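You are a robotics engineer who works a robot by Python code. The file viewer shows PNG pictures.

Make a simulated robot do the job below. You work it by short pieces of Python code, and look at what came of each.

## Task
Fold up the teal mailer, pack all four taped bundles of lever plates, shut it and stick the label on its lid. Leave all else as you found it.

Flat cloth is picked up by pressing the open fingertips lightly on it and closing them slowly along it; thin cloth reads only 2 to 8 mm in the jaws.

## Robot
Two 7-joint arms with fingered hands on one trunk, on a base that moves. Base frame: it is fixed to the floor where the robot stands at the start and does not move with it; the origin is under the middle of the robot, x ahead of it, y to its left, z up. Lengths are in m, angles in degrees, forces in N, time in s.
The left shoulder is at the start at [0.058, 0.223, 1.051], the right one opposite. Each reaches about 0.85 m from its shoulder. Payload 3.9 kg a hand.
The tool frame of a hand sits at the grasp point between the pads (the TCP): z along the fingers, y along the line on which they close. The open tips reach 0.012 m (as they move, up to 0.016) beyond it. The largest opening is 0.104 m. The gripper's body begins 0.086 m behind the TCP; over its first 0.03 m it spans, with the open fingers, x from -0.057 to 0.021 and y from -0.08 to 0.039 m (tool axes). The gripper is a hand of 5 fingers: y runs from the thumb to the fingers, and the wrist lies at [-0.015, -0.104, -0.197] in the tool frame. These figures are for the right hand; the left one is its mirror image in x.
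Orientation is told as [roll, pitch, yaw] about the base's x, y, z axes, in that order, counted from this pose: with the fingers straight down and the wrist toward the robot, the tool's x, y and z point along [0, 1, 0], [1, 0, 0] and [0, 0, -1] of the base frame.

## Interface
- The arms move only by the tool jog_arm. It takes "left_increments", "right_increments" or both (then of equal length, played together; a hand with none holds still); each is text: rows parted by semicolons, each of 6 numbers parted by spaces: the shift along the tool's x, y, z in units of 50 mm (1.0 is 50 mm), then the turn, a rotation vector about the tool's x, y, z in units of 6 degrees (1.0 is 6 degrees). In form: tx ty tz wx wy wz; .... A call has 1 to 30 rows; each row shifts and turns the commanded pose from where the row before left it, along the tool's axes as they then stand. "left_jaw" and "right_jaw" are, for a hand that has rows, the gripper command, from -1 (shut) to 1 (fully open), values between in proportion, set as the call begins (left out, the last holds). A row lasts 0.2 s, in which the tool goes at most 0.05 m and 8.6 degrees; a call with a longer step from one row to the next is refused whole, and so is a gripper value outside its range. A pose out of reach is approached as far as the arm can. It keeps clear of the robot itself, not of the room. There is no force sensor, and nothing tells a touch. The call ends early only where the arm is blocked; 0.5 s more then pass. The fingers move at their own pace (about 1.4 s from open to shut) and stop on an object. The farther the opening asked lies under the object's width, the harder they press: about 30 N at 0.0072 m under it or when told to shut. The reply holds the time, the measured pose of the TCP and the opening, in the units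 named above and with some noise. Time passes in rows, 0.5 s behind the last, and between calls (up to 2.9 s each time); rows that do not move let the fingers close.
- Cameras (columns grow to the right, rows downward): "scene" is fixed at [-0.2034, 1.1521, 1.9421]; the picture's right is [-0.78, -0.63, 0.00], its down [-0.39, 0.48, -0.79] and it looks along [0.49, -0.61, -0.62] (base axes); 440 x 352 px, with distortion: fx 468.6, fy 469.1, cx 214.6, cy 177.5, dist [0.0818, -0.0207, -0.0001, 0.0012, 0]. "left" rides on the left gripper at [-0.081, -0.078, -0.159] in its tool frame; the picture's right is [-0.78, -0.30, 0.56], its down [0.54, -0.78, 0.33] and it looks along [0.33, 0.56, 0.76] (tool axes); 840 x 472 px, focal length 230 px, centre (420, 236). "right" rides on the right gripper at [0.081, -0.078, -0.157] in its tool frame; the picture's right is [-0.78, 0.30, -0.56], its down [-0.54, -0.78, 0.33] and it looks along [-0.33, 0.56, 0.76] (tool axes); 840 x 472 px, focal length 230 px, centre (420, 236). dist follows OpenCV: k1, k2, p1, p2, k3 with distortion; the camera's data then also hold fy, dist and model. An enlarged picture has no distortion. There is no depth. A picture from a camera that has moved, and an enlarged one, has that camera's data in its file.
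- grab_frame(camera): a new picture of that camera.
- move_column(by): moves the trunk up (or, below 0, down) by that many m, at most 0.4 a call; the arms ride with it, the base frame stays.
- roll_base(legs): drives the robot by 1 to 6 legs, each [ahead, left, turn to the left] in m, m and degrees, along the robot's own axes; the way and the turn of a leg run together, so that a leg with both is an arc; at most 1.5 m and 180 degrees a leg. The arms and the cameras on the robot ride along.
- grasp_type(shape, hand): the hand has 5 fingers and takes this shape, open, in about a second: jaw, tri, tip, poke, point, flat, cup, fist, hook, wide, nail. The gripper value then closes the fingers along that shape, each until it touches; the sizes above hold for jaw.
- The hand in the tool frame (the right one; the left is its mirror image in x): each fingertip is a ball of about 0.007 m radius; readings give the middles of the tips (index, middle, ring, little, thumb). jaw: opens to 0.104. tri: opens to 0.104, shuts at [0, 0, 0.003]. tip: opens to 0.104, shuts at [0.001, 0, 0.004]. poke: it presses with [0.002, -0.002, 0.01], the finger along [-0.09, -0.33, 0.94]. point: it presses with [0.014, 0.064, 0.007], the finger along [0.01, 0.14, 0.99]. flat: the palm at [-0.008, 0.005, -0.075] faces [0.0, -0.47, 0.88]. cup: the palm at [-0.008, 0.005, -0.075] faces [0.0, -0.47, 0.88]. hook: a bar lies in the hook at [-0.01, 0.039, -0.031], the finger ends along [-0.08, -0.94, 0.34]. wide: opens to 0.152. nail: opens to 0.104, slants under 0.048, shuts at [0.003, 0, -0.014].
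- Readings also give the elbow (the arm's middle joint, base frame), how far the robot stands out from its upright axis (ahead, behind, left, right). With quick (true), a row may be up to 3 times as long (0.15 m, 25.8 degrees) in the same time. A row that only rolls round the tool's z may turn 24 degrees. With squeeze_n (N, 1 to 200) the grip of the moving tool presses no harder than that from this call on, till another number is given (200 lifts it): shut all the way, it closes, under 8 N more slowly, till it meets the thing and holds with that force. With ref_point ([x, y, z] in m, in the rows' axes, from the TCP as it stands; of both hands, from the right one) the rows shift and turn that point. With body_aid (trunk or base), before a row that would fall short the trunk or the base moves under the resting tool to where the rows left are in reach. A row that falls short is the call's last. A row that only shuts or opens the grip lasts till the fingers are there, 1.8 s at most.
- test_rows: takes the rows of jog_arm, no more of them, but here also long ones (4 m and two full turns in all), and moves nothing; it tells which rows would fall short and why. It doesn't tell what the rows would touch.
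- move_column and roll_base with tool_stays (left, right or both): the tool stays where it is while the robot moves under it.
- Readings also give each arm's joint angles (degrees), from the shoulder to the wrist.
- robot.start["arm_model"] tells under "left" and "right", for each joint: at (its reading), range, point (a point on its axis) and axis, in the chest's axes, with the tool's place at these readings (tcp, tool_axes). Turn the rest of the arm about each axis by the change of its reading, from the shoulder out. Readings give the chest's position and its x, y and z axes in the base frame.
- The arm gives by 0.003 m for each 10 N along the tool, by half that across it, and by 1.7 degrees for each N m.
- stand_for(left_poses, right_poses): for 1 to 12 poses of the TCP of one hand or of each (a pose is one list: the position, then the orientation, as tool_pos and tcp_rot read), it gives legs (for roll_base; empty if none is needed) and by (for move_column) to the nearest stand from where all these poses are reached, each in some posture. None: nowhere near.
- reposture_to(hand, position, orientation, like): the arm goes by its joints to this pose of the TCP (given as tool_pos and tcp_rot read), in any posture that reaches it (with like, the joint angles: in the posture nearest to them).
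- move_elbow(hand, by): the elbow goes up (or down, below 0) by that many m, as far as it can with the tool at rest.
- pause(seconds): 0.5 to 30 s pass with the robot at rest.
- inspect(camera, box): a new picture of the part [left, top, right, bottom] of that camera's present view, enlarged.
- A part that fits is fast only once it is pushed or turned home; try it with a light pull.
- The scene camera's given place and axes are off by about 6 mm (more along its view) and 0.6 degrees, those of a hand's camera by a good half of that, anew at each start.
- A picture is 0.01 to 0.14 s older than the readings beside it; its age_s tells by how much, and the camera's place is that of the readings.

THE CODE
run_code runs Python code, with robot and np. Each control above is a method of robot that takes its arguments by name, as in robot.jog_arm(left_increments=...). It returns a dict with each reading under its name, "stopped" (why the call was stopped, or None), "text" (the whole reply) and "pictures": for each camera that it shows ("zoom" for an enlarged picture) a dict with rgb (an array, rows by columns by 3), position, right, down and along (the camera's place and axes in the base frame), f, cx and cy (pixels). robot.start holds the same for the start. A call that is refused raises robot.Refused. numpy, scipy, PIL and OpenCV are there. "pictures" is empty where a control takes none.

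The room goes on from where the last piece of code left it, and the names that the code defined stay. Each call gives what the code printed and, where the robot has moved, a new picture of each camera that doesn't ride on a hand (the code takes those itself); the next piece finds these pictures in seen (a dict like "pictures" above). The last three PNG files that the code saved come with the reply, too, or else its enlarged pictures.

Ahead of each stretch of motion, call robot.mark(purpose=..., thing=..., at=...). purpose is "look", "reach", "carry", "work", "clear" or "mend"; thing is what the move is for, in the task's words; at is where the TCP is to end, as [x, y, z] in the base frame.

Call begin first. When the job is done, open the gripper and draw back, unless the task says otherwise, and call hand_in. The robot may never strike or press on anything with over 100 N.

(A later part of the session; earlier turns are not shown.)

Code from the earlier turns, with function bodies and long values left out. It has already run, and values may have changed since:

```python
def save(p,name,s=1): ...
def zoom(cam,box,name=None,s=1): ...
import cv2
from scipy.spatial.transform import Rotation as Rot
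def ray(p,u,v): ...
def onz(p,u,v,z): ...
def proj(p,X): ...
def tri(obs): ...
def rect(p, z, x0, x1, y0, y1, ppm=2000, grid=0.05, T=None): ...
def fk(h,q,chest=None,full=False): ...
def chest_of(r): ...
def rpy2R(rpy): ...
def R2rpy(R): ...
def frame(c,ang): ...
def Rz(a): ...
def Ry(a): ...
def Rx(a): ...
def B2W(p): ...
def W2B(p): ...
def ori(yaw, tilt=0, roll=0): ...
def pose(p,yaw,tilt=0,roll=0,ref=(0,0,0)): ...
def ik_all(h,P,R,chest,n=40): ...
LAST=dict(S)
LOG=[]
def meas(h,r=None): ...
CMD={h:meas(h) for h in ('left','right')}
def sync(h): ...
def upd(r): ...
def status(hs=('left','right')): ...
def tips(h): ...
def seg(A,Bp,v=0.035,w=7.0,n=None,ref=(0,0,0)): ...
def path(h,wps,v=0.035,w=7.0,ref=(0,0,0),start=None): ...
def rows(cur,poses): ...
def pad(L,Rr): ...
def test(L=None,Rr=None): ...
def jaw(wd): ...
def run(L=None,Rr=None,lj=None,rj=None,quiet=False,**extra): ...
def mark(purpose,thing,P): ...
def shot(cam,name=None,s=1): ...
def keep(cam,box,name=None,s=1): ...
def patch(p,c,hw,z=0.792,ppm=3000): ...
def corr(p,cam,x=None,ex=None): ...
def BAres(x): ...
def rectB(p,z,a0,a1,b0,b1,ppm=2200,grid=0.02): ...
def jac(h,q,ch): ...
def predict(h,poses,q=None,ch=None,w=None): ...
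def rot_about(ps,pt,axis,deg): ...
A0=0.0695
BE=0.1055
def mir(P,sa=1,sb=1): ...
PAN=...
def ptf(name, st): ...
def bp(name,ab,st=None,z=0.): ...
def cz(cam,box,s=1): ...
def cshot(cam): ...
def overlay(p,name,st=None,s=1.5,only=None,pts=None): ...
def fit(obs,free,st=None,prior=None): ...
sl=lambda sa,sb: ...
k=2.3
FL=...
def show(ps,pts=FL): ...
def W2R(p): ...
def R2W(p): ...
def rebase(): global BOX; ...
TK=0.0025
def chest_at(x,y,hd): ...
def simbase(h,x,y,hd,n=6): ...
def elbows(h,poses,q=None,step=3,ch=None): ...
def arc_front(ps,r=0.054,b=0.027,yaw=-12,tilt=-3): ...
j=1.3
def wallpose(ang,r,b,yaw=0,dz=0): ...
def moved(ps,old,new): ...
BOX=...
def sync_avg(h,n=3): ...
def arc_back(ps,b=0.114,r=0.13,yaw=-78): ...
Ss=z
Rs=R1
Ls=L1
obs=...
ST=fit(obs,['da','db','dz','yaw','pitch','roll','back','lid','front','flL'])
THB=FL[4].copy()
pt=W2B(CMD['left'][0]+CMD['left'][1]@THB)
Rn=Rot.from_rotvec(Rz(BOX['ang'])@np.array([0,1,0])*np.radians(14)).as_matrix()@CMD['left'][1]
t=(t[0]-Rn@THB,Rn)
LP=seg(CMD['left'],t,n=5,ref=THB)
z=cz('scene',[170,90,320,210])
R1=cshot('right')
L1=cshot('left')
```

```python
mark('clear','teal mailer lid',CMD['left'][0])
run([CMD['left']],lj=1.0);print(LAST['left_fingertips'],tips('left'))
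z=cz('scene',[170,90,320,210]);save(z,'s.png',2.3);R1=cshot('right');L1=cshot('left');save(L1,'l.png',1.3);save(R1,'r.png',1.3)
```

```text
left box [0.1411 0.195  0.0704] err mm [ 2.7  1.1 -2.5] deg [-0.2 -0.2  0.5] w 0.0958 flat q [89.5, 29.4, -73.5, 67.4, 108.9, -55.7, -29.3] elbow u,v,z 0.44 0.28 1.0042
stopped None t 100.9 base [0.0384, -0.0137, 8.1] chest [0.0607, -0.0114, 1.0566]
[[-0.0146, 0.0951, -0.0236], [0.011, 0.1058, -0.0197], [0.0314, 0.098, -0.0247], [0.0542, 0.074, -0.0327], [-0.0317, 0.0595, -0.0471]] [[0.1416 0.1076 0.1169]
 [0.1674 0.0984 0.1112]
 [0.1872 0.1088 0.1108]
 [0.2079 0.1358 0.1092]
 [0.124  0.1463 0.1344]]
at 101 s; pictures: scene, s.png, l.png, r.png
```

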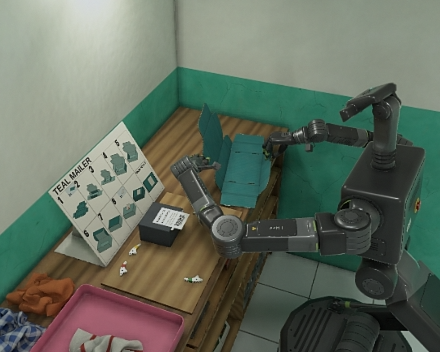

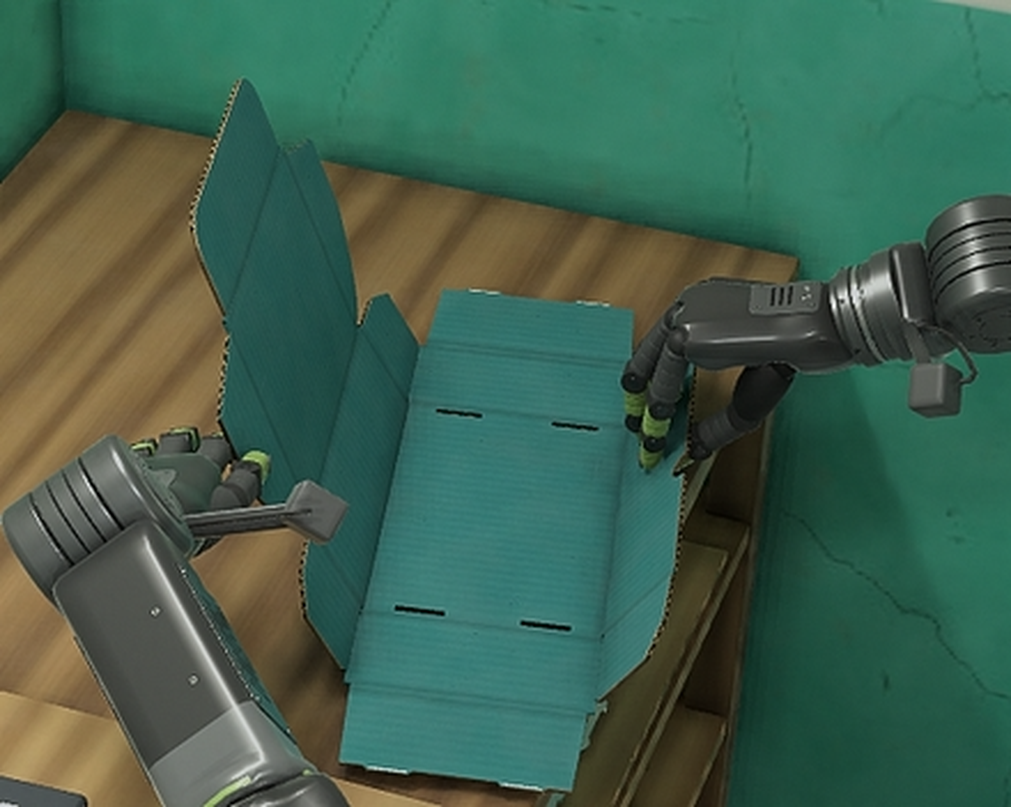

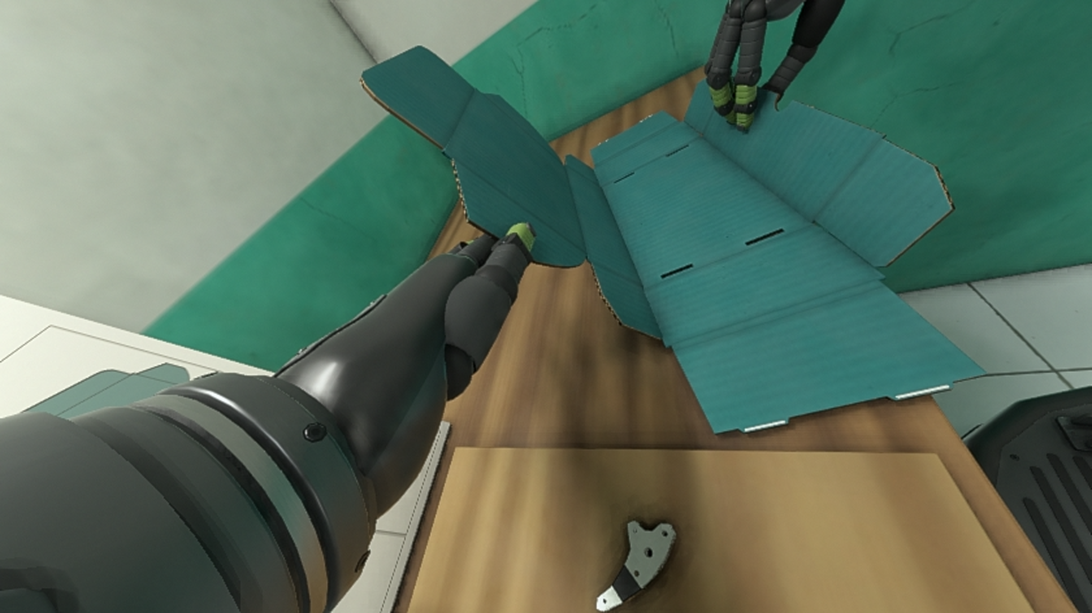

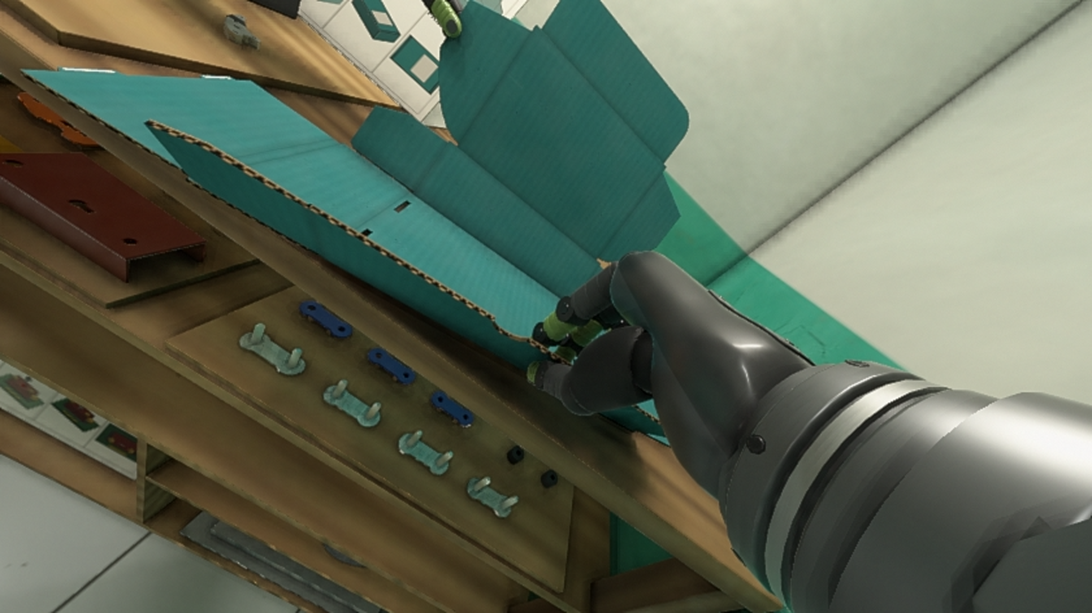

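```python
r=robot.pause(seconds=1.0);upd(r);status();print(LAST['left_fingertips'],LAST['right_fingertips'])
z=cz('scene',[170,90,320,210]);save(z,'s.png',2.3);R1=cshot('right');L1=cshot('left');save(L1,'l.png',1.3);save(R1,'r.png',1.3)
```

```text
left box [0.1412 0.1951 0.0705] err mm [ 2.9  1.1 -2.4] deg [-0.5 -0.1  0.6] w 0.0001 flat q [89.4, 29.4, -73.4, 67.5, 109.0, -55.6, -29.4] elbow u,v,z 0.44 0.28 1.0022
right box [-0.0965 -0.0368  0.038 ] err mm [ 0.  -1.1  0.7] deg [-0.1 -0.5  0.1] w 0.0002 jaw q [23.6, 60.8, -15.9, 127.0, 42.1, -48.5, 26.7] elbow u,v,z 0.06 -0.54 0.894
stopped None t 102.1 base [0.0384, -0.0137, 8.1] chest [0.0607, -0.0114, 1.0566]
[[-0.011, 0.0959, -0.024], [0.011, 0.1058, -0.0197], [0.0314, 0.098, -0.0247], [0.055, 0.0735, -0.0332], [-0.0415, 0.0557, -0.0473]] [[0.0061, 0.0035, 0.0033], [-0.0098, 0.0035, 0.0043], [-0.0276, 0.0013, -0.002], [-0.0418, 0.0008, -0.0119], [0.0008, -0.0102, 0.0026]]
at 102 s; pictures: scene, s.png, l.png, r.png
```

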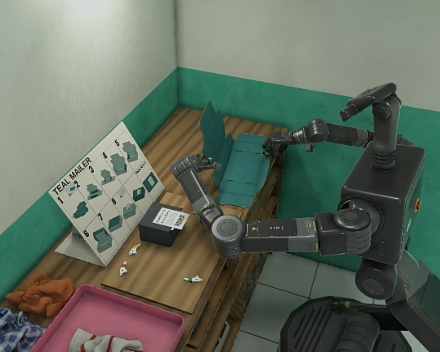

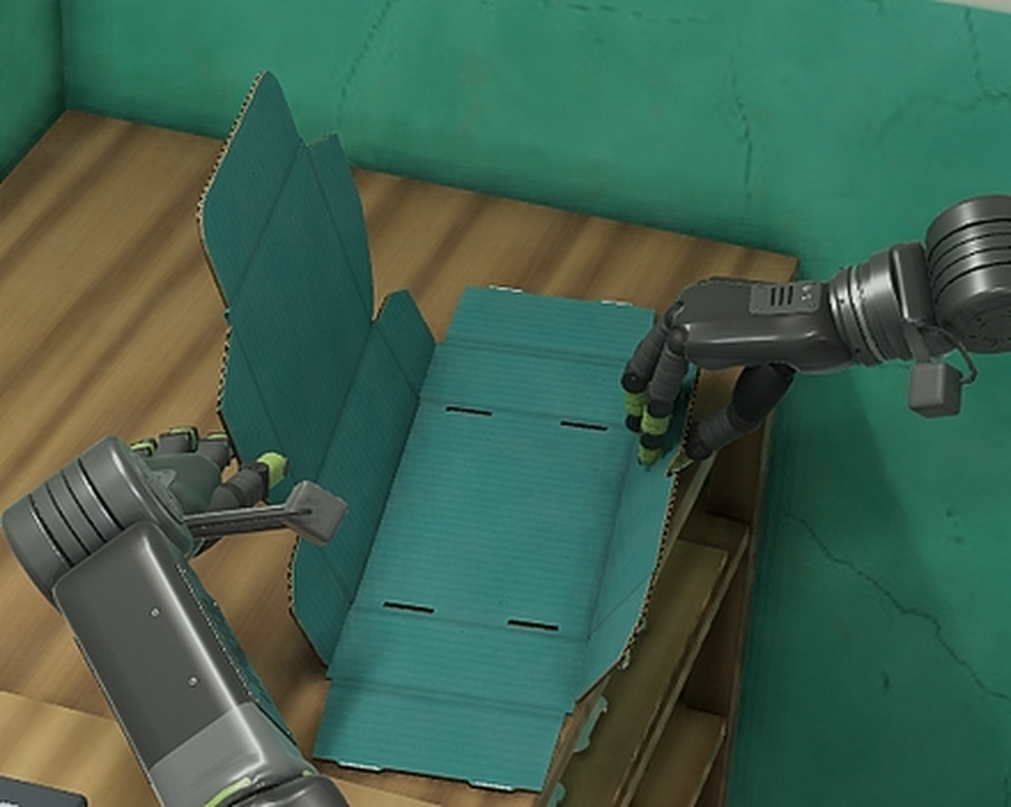

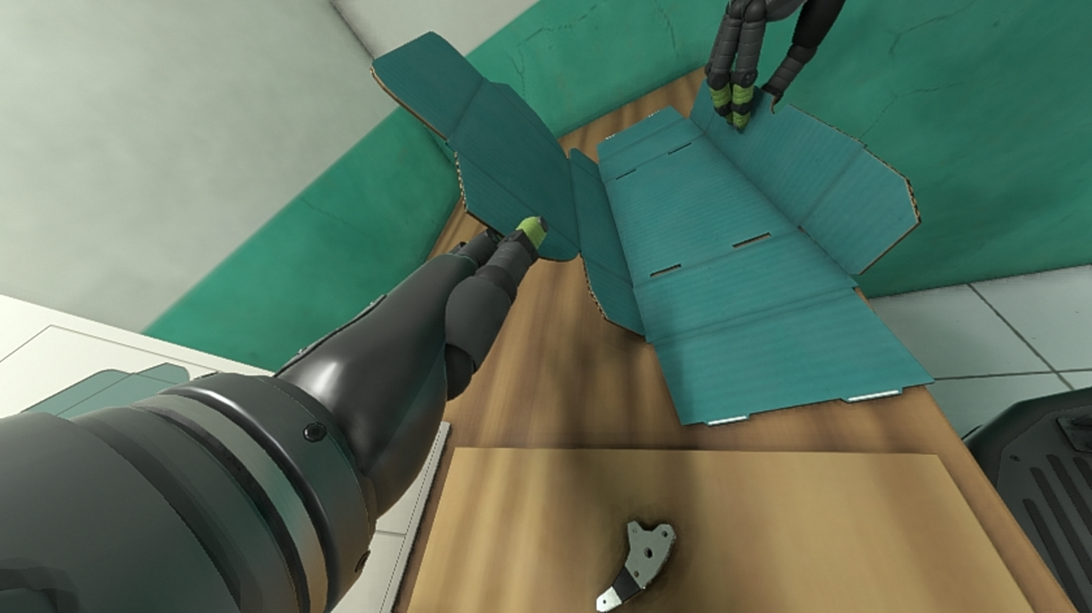

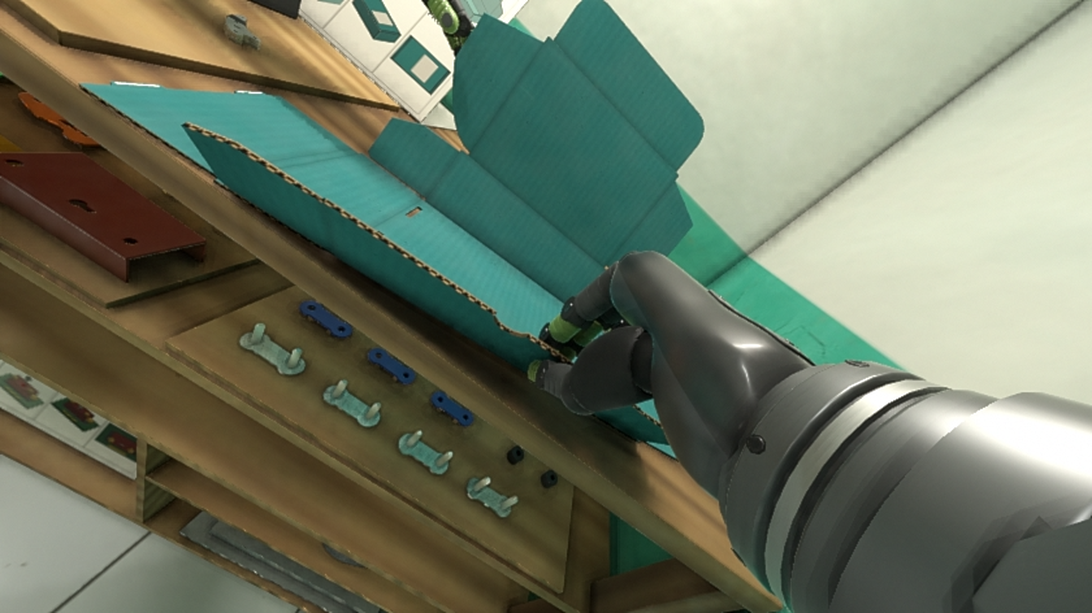

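```python
Ss=z;Rs=R1;Ls=L1
obs=[(Ss,'base',sl(-1,1),(533/k,625/k)),(Ss,'base',sl(1,1),(409/k,606/k)),(Ss,'base',sl(1,-1),(468/k,410/k)),(Ss,'base',sl(-1,-1),(584/k,425/k)),(Ss,'inL',(0.064,0.2445),(313/k,758/k)),(Ss,'inR',(0.064,-0.2445),(467/k,286/k)),(Ss,'inR',(-0.064,-0.2445),(655/k,310/k)),(Ss,'lid',(0.27,0.0975),(227/k,315/k)),(Ss,'lid',(0.137,-0.0975),(373/k,320/k)),(Ss,'flR',(0.243,-0.1535),(336/k,134/k)),(Ss,'flL',(0.243,0.1535),(218/k,412/k)),
(Ls,'base',sl(-1,1),(751/j,240/j)),(Ls,'base',sl(1,1),(665/j,270/j)),(Ls,'inL',(0.064,0.2445),(682/j,424/j)),(Ls,'inL',(-0.064,0.2445),(934/j,381/j)),(Ls,'lid',(0.27,0.0975),(446/j,141/j)),(Ls,'flL',(0.243,0.1535),(466/j,209/j)),(Ls,'lid',(0.137,0.0975),(579/j,253/j)),(Ls,'ebL',(0.117,0.1705),(607/j,318/j)),(Ls,'efL',(-0.117,0.1705),(919/j,221/j)),
(Rs,'inL',(-0.064,0.2445),(80/j,84/j)),(Rs,'efL',(-0.117,0.1705),(184/j,124/j)),(Rs,'ebL',(0.117,0.1705),(392/j,118/j)),(Rs,'flL',(0.243,0.1535),(482/j,13/j)),(Rs,'flR',(0.243,-0.1535),(693/j,225/j))]
ST.update(back=60,pitch=0,dz=0);ST=fit(obs,['da','db','dz','yaw','pitch','roll','back','lid','front','flL'])
ST.update(dz=0,pitch=0,roll=0);rebase();print(tips('left'),tips('right'));print(bp('flL',[(0.243,0.1535),(0.195,0.1535),(0.195,0.0975)]))
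```

```text
{'da': -0.0038, 'db': -0.0072, 'dz': -0.0012, 'yaw': -5.1, 'pitch': -0.1, 'roll': 0.0, 'back': 61.9, 'lid': 8.5, 'front': 58.2, 'flL': -0.6} res mm [0.8 0.5 0.1 0.1 1.2 1.8 1.4 1.1 2.4 1.8 1.1 0.2 0.4 1.6 1.2 1.4 1.4 3.9 0.4 0.6 4.  0.3 0.5 2.1 2. ]
box in room [-0.0543  0.0099  0.    ] 8.9
[[0.1387 0.1274 0.1174]
 [0.1615 0.1206 0.1118]
 [0.1804 0.1328 0.1113]
 [0.1993 0.1622 0.1097]
 [0.1037 0.1666 0.1358]] [[-0.0854 -0.0313  0.0365]
 [-0.0843 -0.0472  0.0356]
 [-0.0884 -0.0652  0.0404]
 [-0.0925 -0.0795  0.0492]
 [-0.0978 -0.0371  0.0313]]
[[0.1359 0.1535 0.161 ]
 [0.1198 0.1535 0.1158]
 [0.1192 0.0975 0.116 ]]
at 102 s; pictures: none, as the robot has not moved
```

```python
MCP=np.array([[-0.010,0.029,-0.077],[0.009,0.031,-0.077],[0.027,0.027,-0.078],[0.044,0.019,-0.080],[-0.02,-0.02,-0.092]])
def hand_spheres(tp,mcp=MCP,n=8):
    out=[]
    for i in range(5):
        for s_ in np.linspace(0,1,n): out.append((i,tp[i]+(mcp[i]-tp[i])*s_,0.0075+0.003*s_))
    return out
def mirx(A): A=np.array(A,float).copy();A[...,0]*=-1;return A
def polydist(q,poly):
    c=np.array(poly,np.float32).reshape(-1,1,2)*1000
    return max(0.,-cv2.pointPolygonTest(c,(float(q[0]*1000),float(q[1]*1000)),True)/1000)
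def clear(ps,sph,st=None,names=None):
    # signed gaps (mm) between hand spheres and panels; side +1 = on the inner face
    st=st or ST;res={}
    for nm in (names or PAN):
        R,t=ptf(nm,st);best=(9,None,0)
        for i,c,rad in sph:
            q=R.T@(W2B(ps[0]+ps[1]@c)-t);q[2]+=TK/2
            d=np.hypot(polydist(q,PAN[nm][2]),q[2])-rad-TK/2
            if d<best[0]: best=(d,i,np.sign(q[2]),q)
        res[nm]=best
    return res
def pushed(ps,sph,nm,st,start):
    a=start
    while a<150:
        s=dict(st);s[nm]=a;d=clear(ps,sph,s,[nm])[nm]
        if d[0]>=-0.0003 or d[2]>0: break
        a+=1
    return a,d
def ear_pt(wall,sb,theta,phi,rho,r,off=0.009):
    sa=1 if wall=='back' else -1;t_=np.radians(theta);f=np.radians(phi)
    e=np.array([sa*np.cos(t_),0,np.sin(t_)]);n=np.array([-sa*np.sin(t_),0,np.cos(t_)]);b=np.array([0,sb,0.])
    return np.array([sa*A0,sb*BE,0.001])+r*e+rho*(np.cos(f)*b+np.sin(f)*n)-off*(-np.sin(f)*b+np.cos(f)*n)
def simulate(LPs,sph,nm,st,others,start=0):
    a=start
    for ps in LPs:
        a,d=pushed(ps,sph,nm,st,a);s=dict(st);s[nm]=a;c=clear(ps,sph,s,others)
        zmin=min(W2B(ps[0]+ps[1]@c_)[2]-r_ for _,c_,r_ in sph)
        print(nm,a,'finger',d[1],'side',d[2],'gap %.1f'%(d[0]*1000),'at',d[3][:2].round(3),'| zmin %.3f'%zmin,{k_:(round(v[0]*1000),v[1]) for k_,v in c.items() if v[0]<0.012})
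FL[:5]=np.array(LAST['left_fingertips']);IDX=FL[0].copy();MID=FL[1].copy();RNG=FL[2].copy()
SPL=hand_spheres(FL[:5])
def back_ear_path(theta):
    out=[]
    for phi,wm,yaw in ((-14,0,-78),(5,0,-78),(25,0,-78),(45,0.1,-76),(65,0.4,-74),(85,0.7,-72),(100,0.9,-70),(112,1,-70),(120,1,-70)):
        out.append(pose(ear_pt('back',1,theta,phi,0.047,0.037),yaw,8,0,IDX*(1-wm)+MID*wm))
    return out
st=dict(ST);st.update(back=62,lid=5,flL=5)
EB=back_ear_path(62);simulate(EB,SPL,'ebL',st,['back','lid','flL','outL','base','efL'])
def front_ear_path(theta):
    out=[]
    for phi,wm,yaw in ((-16,0,-66),(5,0,-68),(25,0.1,-72),(45,0.4,-77),(65,0.7,-83),(85,1,-90),(100,1,-95),(112,1,-98),(119,1,-100)):
        out.append(pose(ear_pt('front',1,theta,phi,0.047,0.037),yaw,8,0,RNG*(1-wm)+MID*wm))
    return out
EF=front_ear_path(58);simulate(EF,SPL,'efL',st,['front','outL','base','ebL'])
```

```text
ebL 0 finger 0 side -1.0 gap 1.2 at [0.115 0.17 ] | zmin 0.014 {}
ebL 3 finger 0 side 1.0 gap -6.1 at [0.115 0.174] | zmin 0.021 {}
ebL 6 finger 0 side 1.0 gap -2.1 at [0.106 0.153] | zmin 0.029 {}
ebL 6 finger 1 side 1.0 gap -5.9 at [0.114 0.141] | zmin 0.036 {}
ebL 6 finger 2 side 1.0 gap -1.2 at [0.123 0.146] | zmin 0.043 {}
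ebL 6 finger 3 side 1.0 gap 5.3 at [0.131 0.165] | zmin 0.047 {}
ebL 6 finger 3 side 1.0 gap 9.9 at [0.129 0.155] | zmin 0.048 {}
ebL 6 finger 3 side 1.0 gap 11.9 at [0.128 0.145] | zmin 0.048 {}
ebL 6 finger 3 side 1.0 gap 10.8 at [0.128 0.139] | zmin 0.047 {}
efL 0 finger 3 side -1.0 gap 5.6 at [-0.105  0.181] | zmin 0.010 {}
efL 5 finger 2 side -1.0 gap 0.5 at [-0.106  0.152] | zmin 0.018 {}
efL 6 finger 2 side 1.0 gap -2.4 at [-0.113  0.165] | zmin 0.028 {}
efL 10 finger 1 side 1.0 gap -0.6 at [-0.124  0.162] | zmin 0.037 {}
efL 10 finger 0 side 1.0 gap 0.3 at [-0.123  0.14 ] | zmin 0.044 {}
efL 10 finger 0 side 1.0 gap 15.4 at [-0.12   0.134] | zmin 0.049 {}
efL 10 finger 4 side 1.0 gap 19.0 at [-0.149  0.166] | zmin 0.050 {}
efL 10 finger 4 side 1.0 gap 15.7 at [-0.147  0.159] | zmin 0.050 {}
efL 10 finger 4 side 1.0 gap 13.8 at [-0.146  0.155] | zmin 0.049 {}
at 102 s; pictures: none, as the robot has not moved
```

```python
def simulate(LPs,sph,nm,st,others,start=0,sub=8):
    a=start;prev=LPs[0]
    for ps in LPs:
        for q in seg(prev,ps,n=sub,ref=sph[0][1]): a,d=pushed(q,sph,nm,st,a)
        prev=ps
        s=dict(st);s[nm]=a;c=clear(ps,sph,s,others)
        zmin=min(W2B(ps[0]+ps[1]@c_)[2]-r_ for _,c_,r_ in sph)
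        print(nm,a,'finger',d[1],'side',d[2],'gap %.1f'%(d[0]*1000),'at',d[3][:2].round(3),'| zmin %.3f'%zmin,{k_:(round(v[0]*1000),v[1]) for k_,v in c.items() if v[0]<0.012})
simulate(EB,SPL,'ebL',st,['back','lid','flL','outL','base','efL'])
simulate(EF,SPL,'efL',st,['front','outL','base','ebL'])
```

```text
ebL 0 finger 0 side -1.0 gap 1.2 at [0.115 0.17 ] | zmin 0.014 {}
ebL 12 finger 0 side -1.0 gap 0.6 at [0.115 0.173] | zmin 0.021 {}
ebL 25 finger 0 side -1.0 gap 0.0 at [0.111 0.164] | zmin 0.029 {}
ebL 46 finger 0 side -1.0 gap -0.1 at [0.105 0.154] | zmin 0.036 {}
ebL 67 finger 0 side -1.0 gap -0.1 at [0.103 0.161] | zmin 0.043 {}
ebL 85 finger 1 side -1.0 gap -0.1 at [0.109 0.146] | zmin 0.047 {}
ebL 101 finger 1 side -1.0 gap 0.4 at [0.107 0.15 ] | zmin 0.048 {}
ebL 112 finger 1 side -1.0 gap 0.2 at [0.106 0.152] | zmin 0.048 {}
ebL 120 finger 1 side -1.0 gap 0.2 at [0.106 0.152] | zmin 0.047 {}
efL 0 finger 3 side -1.0 gap 5.6 at [-0.105  0.181] | zmin 0.010 {}
efL 5 finger 2 side -1.0 gap 0.5 at [-0.106  0.152] | zmin 0.018 {}
efL 26 finger 2 side -1.0 gap 0.4 at [-0.106  0.154] | zmin 0.028 {}
efL 46 finger 2 side -1.0 gap 0.1 at [-0.104  0.161] | zmin 0.037 {}
efL 65 finger 1 side -1.0 gap -0.3 at [-0.108  0.146] | zmin 0.044 {}
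efL 85 finger 1 side -1.0 gap 0.3 at [-0.106  0.152] | zmin 0.049 {}
efL 100 finger 1 side -1.0 gap 0.2 at [-0.106  0.152] | zmin 0.050 {}
efL 112 finger 1 side -1.0 gap 0.2 at [-0.106  0.152] | zmin 0.050 {}
efL 119 finger 1 side -1.0 gap 0.1 at [-0.106  0.152] | zmin 0.049 {}
at 102 s; pictures: none, as the robot has not moved
```

```python
sync('left')
p0=W2B(CMD['left'][0]+CMD['left'][1]@IDX);print(p0)
e0=ear_pt('back',1,62,-14,0.047,0.037)
out=[(CMD['left'][0]+Rz(BOX['ang'])@np.array([0.004,0.048,0.006]),CMD['left'][1],0.018),pose(e0+np.array([0.006,0.038,0.02]),-80,8,-3,IDX),EB[0]+(0.02,)]
LP=path('left',out,ref=IDX,v=0.03)
for q in LP:
    c=clear(q,SPL,ST,['flL','ebL','lid']);print({k_:(round(v[0]*1000),v[1]) for k_,v in c.items()},W2R(q[0]+q[1]@FL[3]).round(3))
LP2=EB[1:]+[EB[-1]]*6
elbows('left',LP+LP2);test(LP+LP2)
```

```text
[0.1387 0.1274 0.1174]
{'flL': (5, 0), 'ebL': (69, 0), 'lid': (40, 0)} [0.116 0.217 0.112]
{'flL': (9, 0), 'ebL': (73, 0), 'lid': (56, 0)} [0.115 0.233 0.114]
{'flL': (20, 0), 'ebL': (79, 0), 'lid': (71, 0)} [0.114 0.249 0.116]
{'flL': (25, 0), 'ebL': (56, 0), 'lid': (75, 0)} [0.103 0.251 0.093]
{'flL': (40, 0), 'ebL': (33, 0), 'lid': (78, 0)} [0.092 0.253 0.07 ]
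{'flL': (57, 0), 'ebL': (16, 0), 'lid': (82, 0)} [0.081 0.255 0.047]
{'flL': (53, 0), 'ebL': (9, 0), 'lid': (71, 0)} [0.081 0.243 0.041]
{'flL': (48, 0), 'ebL': (5, 0), 'lid': (61, 0)} [0.08  0.231 0.036]
{'flL': (46, 0), 'ebL': (1, 0), 'lid': (53, 0)} [0.079 0.219 0.03 ]
l 0 [ 89.  31. -73.  68. 110. -56. -31.] elbow uvz 0.44 0.29 1.0 wrist 0.67 0.09 1.03
l 3 [ 87.  37. -74.  75. 108. -55. -31.] elbow uvz 0.42 0.32 1.0 wrist 0.65 0.12 1.02
l 6 [ 85.  39. -79.  82.  98. -48. -25.] elbow uvz 0.42 0.33 0.99 wrist 0.62 0.1 0.98
l 9 [ 86.  38. -83.  88.  89. -44. -15.] elbow uvz 0.42 0.32 0.99 wrist 0.59 0.08 0.98
l 12 [ 89.  38. -86. 101.  74. -45.  10.] elbow uvz 0.42 0.33 1.0 wrist 0.53 0.05 1.0
l 15 [ 90.  33. -86. 104.  63. -49.  27.] elbow uvz 0.43 0.3 1.0 wrist 0.5 0.0 1.0
l 18 [ 90.  31. -86. 103.  63. -49.  27.] elbow uvz 0.44 0.29 1.0 wrist 0.5 -0.01 1.0
l 21 [ 90.  31. -86. 103.  63. -49.  27.] elbow uvz 0.44 0.29 1.0 wrist 0.5 -0.01 1.0
l 22 [ 90.  31. -86. 103.  63. -49.  27.] elbow uvz 0.44 0.29 1.0 wrist 0.5 -0.01 1.0
TEST: every row is in reach
at 102 s; pictures: scene
```

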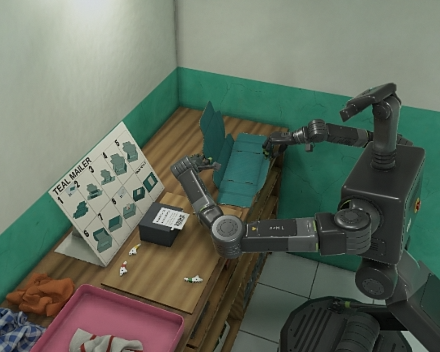

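```python
mark('reach','teal mailer back ear',LP[5][0]);run(LP[:6])
z=cz('scene',[170,90,320,210]);overlay(z,'s.png',s=2.3);R1=cshot('right');L1=cshot('left');overlay(L1,'l.png',s=1.3);overlay(R1,'r.png',s=1.3)
```

```text
left box [0.1029 0.2786 0.0112] err mm [-1.4 -0.1  4.6] deg [ 0.2 -0.3  0.1] w 0.0001 flat q [85.5, 40.5, -78.1, 82.8, 100.3, -50.6, -27.0] elbow u,v,z 0.41 0.34 0.9905
stopped None t 103.9 base [0.0384, -0.0137, 8.1] chest [0.0603, -0.0103, 1.0561]
at 104 s; pictures: scene, s.png, l.png, r.png
```

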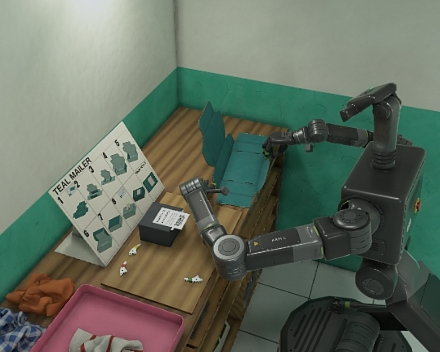

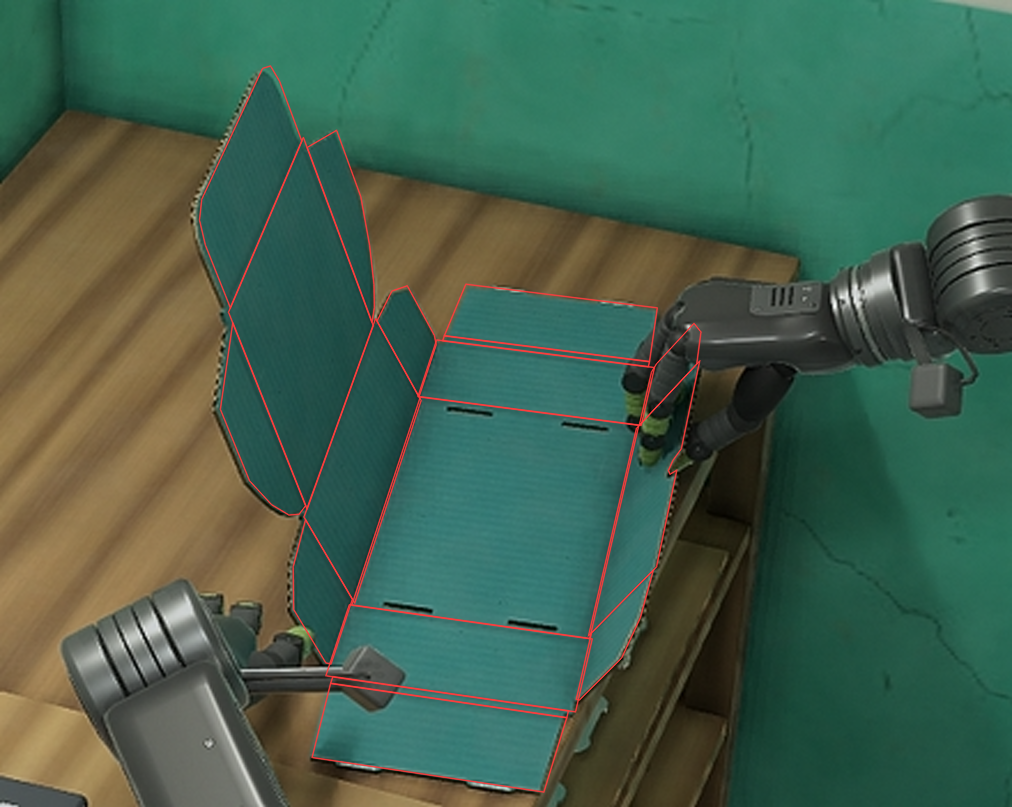

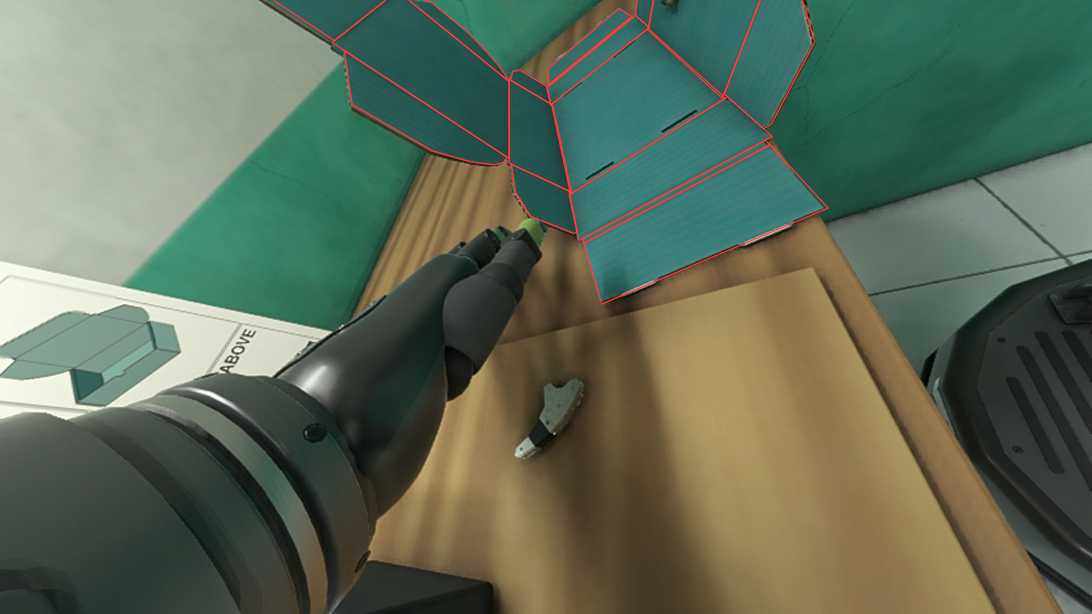

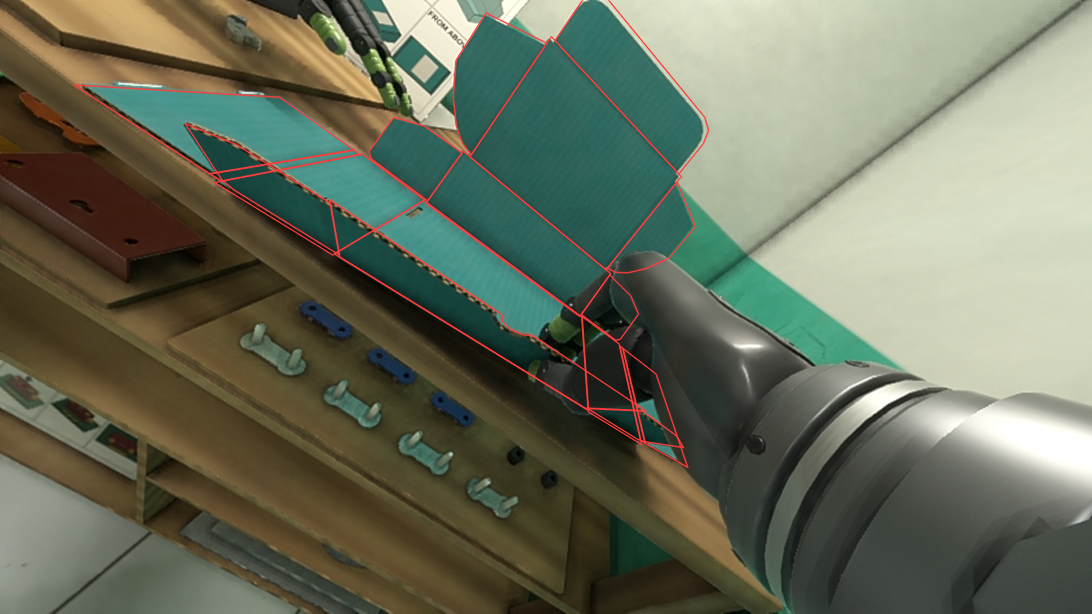

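```python
mark('work','teal mailer back ear',LP2[-1][0]);run(LP[6:]+LP2);print(tips('left'))
z=cz('scene',[170,90,320,210]);save(z,'s.png',2.3);R1=cshot('right');L1=cshot('left');st=dict(ST);st['ebL']=120;overlay(L1,'l.png',st,s=1.3);overlay(R1,'r.png',st,s=1.3)
```

```text
left box [-0.0003  0.1832  0.0232] err mm [-2.   1.3  2.5] deg [ 0.1  0.  -0.1] w 0.0962 flat q [89.5, 32.0, -85.5, 104.0, 62.9, -49.5, 26.6] elbow u,v,z 0.44 0.29 1.0042
stopped None t 107.7 base [0.0384, -0.0137, 8.1] chest [0.0601, -0.0109, 1.0569]
[[ 0.0206  0.0933  0.0602]
 [ 0.0443  0.0914  0.0559]
 [ 0.0611  0.1059  0.0611]
 [ 0.0746  0.1378  0.0662]
 [-0.0223  0.1233  0.0771]]
at 108 s; pictures: scene, s.png, l.png, r.png
```

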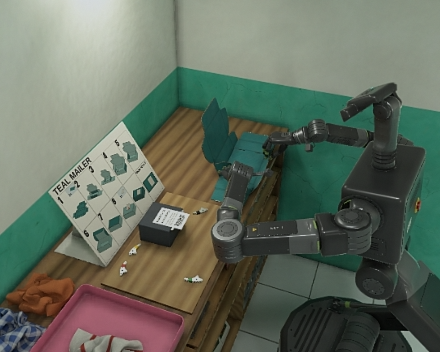

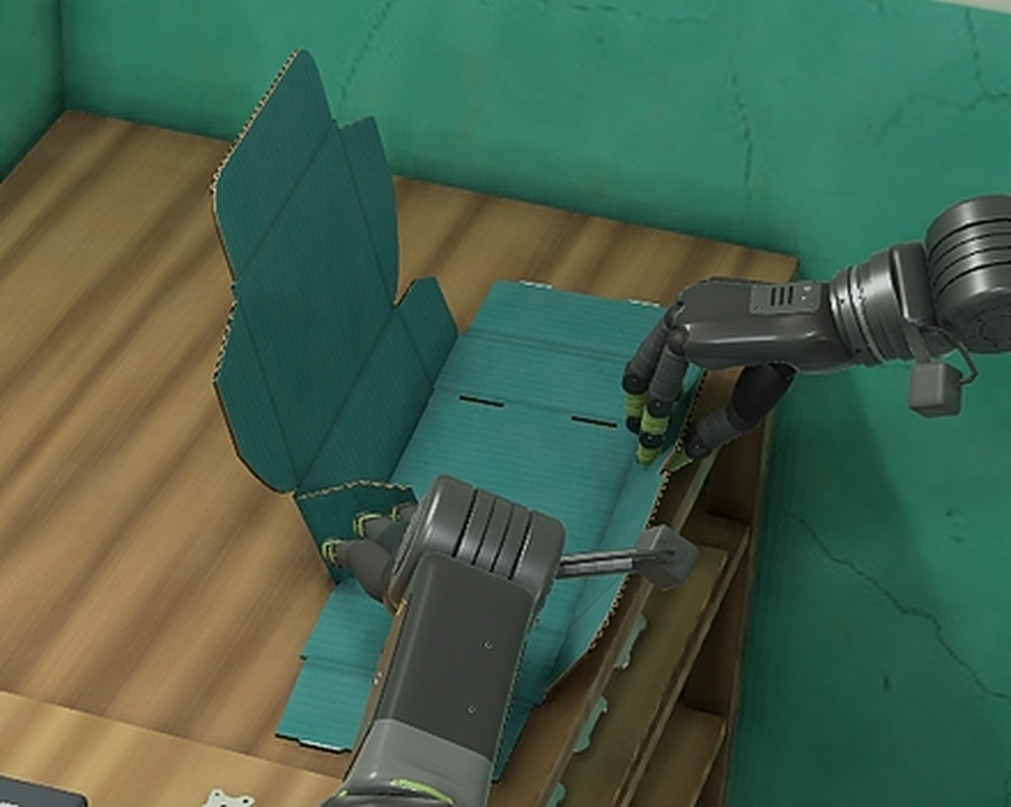

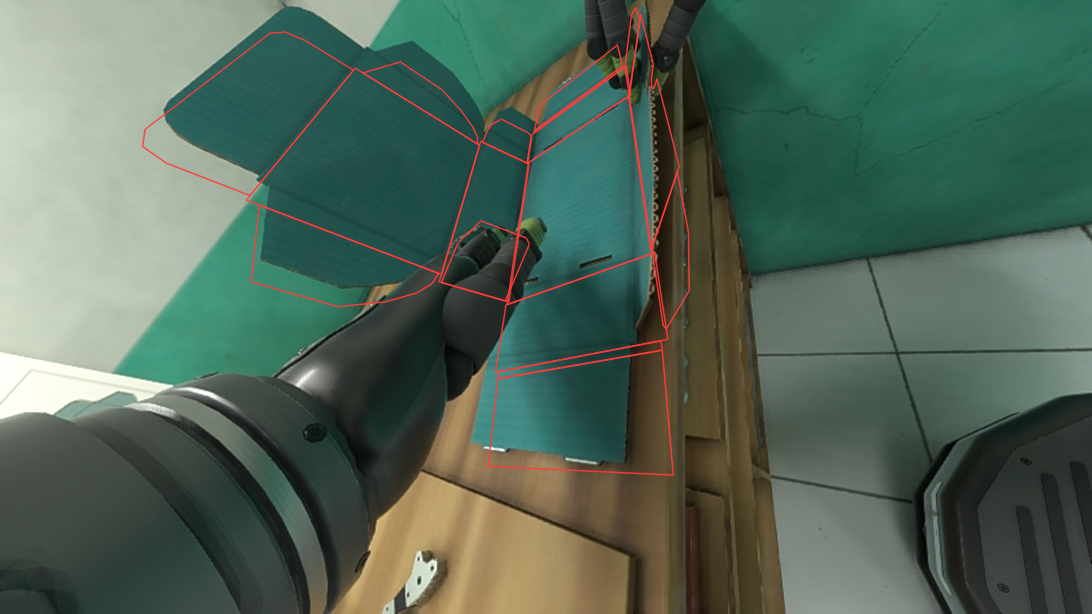

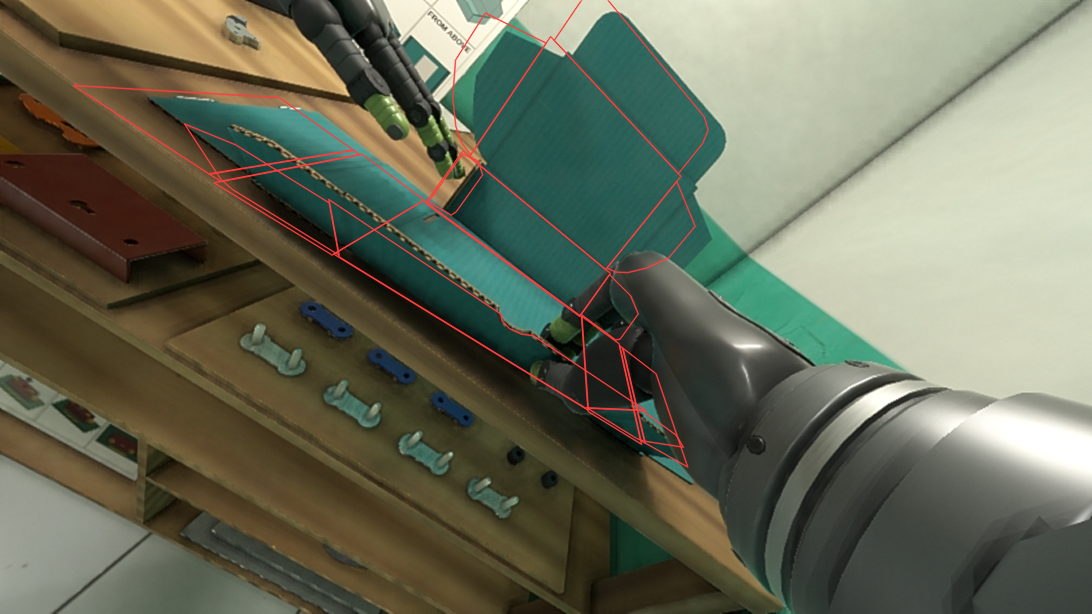

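```python
Ss=z;Rs=R1;Ls=L1
obs=[(Ss,'base',sl(1,-1),(481/k,401/k)),(Ss,'base',sl(-1,-1),(594/k,421/k)),(Ss,'inL',(0.064,0.2445),(276/k,735/k)),(Ss,'inR',(0.064,-0.2445),(496/k,280/k)),(Ss,'lid',(0.27,0.0975),(234/k,286/k)),(Ss,'lid',(0.137,-0.0975),(397/k,306/k)),(Ss,'lid',(0.137,0.0975),(295/k,492/k)),(Ss,'flR',(0.243,-0.1535),(373/k,117/k)),(Ss,'flL',(0.243,0.1535),(214/k,379/k)),(Ss,'ebL',(0.117,0.1705),(410/k,489/k)),(Ss,'ebL',(0.129,0.146),(360/k,482/k)),
(Ls,'base',sl(-1,1),(596/j,261/j)),(Ls,'inL',(0.064,0.2445),(473/j,442/j)),(Ls,'inL',(-0.064,0.2445),(626/j,461/j)),(Ls,'lid',(0.27,0.0975),(257/j,178/j)),(Ls,'flL',(0.243,0.1535),(260/j,259/j)),
(Rs,'inL',(-0.064,0.2445),(149/j,98/j)),(Rs,'efL',(-0.117,0.1705),(231/j,127/j)),(Rs,'flL',(0.243,0.1535),(505/j,27/j)),(Rs,'flR',(0.243,-0.1535),(712/j,238/j))]
ST.update(ebL=100);ST=fit(obs,['da','db','yaw','back','lid','front','flL','ebL']);rebase();print(tips('left'))
overlay(Ss,'s.png',s=2.3)
```

```text
{'da': 0.0025, 'db': -0.0088, 'yaw': -4.9, 'back': 64.7, 'lid': 8.5, 'front': 60.6, 'flL': -0.4, 'ebL': 98.5} res mm [1.1 1.  1.4 2.8 0.3 4.2 5.4 2.5 1.3 0.9 0.8 1.1 2.5 1.1 1.3 1.3 6.2 2.1 2.2 1.2]
box in room [-0.0504  0.0016  0.    ] 4.0
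[[ 0.0093  0.1033  0.0602]
 [ 0.0332  0.1034  0.0559]
 [ 0.0487  0.1192  0.0611]
 [ 0.0594  0.1522  0.0662]
 [-0.036   0.1296  0.0771]]
at 108 s; pictures: s.png
```

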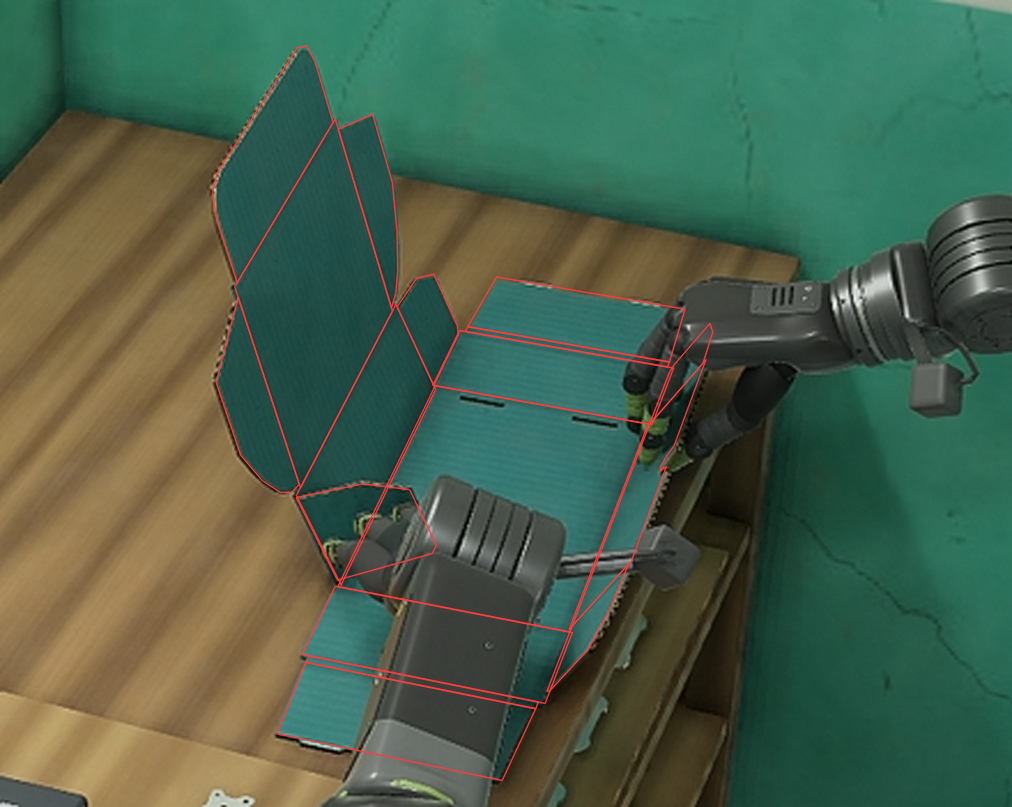

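```python
t=rot_about(CMD['right'],(-A0,0,0.001),(0,1,0),25);t=(t[0]+np.array([0,0,-0.004]),t[1]);print(W2B(CMD['right'][0]),W2B(t[0]))
RP=seg(CMD['right'],t,n=5);elbows('right',RP)
mark('work','teal mailer front wall',t[0]);run(None,RP);print(tips('right'))
LP=[pose(ear_pt('back',1,62,phi,0.047,0.037),-68,8,0,MID) for phi in (106,114,121,124)]
mark('work','teal mailer back ear',LP[-1][0]);run(LP);print(tips('left'))
z=cz('scene',[170,90,320,210]);save(z,'s.png',2.3);R1=cshot('right');L1=cshot('left');st=dict(ST);st.update(ebL=120,front=85);overlay(L1,'l.png',st,s=1.3);overlay(R1,'r.png',st,s=1.3);overlay(z,'s.png',st,s=2.3)
```

```text
[-0.0897 -0.0354  0.0373] [-0.0725 -0.0354  0.0384]
r 0 [ 31.  60. -20. 124.  47. -55.  25.] elbow uvz 0.09 -0.54 0.9 wrist 0.34 -0.4 0.99
r 3 [ 48.  54. -29. 115.  57. -74.  21.] elbow uvz 0.15 -0.53 0.9 wrist 0.4 -0.4 1.02
r 4 [ 53.  51. -31. 111.  59. -80.  20.] elbow uvz 0.17 -0.52 0.91 wrist 0.42 -0.4 1.03
right box [-0.0733 -0.0358  0.0413] err mm [-0.9 -0.4  2.9] deg [-0.1 -0.3 -0. ] w 0.0002 jaw q [53.2, 50.8, -30.5, 111.7, 58.8, -81.1, 20.4] elbow u,v,z 0.17 -0.53 0.9098
stopped None t 109.3 base [0.0384, -0.0137, 8.0] chest [0.0599, -0.0105, 1.057]
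[[-0.0691 -0.0302  0.0385]
 [-0.0689 -0.0457  0.038 ]
 [-0.0706 -0.062   0.042 ]
 [-0.0674 -0.0787  0.0525]
 [-0.0826 -0.0379  0.0389]]
left box [-0.0005  0.1793  0.0219] err mm [-0.1  2.1  1.8] deg [-0.  -0.   0.3] w 0.0962 flat q [89.7, 29.3, -85.3, 97.4, 68.5, -47.5, 18.6] elbow u,v,z 0.44 0.28 1.0006
stopped None t 110.4 base [0.0384, -0.0137, 8.1] chest [0.0599, -0.0108, 1.057]
[[ 0.0241  0.0903  0.059 ]
 [ 0.0481  0.0889  0.0563]
 [ 0.0641  0.1046  0.06  ]
 [ 0.0755  0.1378  0.0647]
 [-0.02    0.1186  0.0759]]
at 110 s; pictures: scene, l.png, r.png, s.png
```

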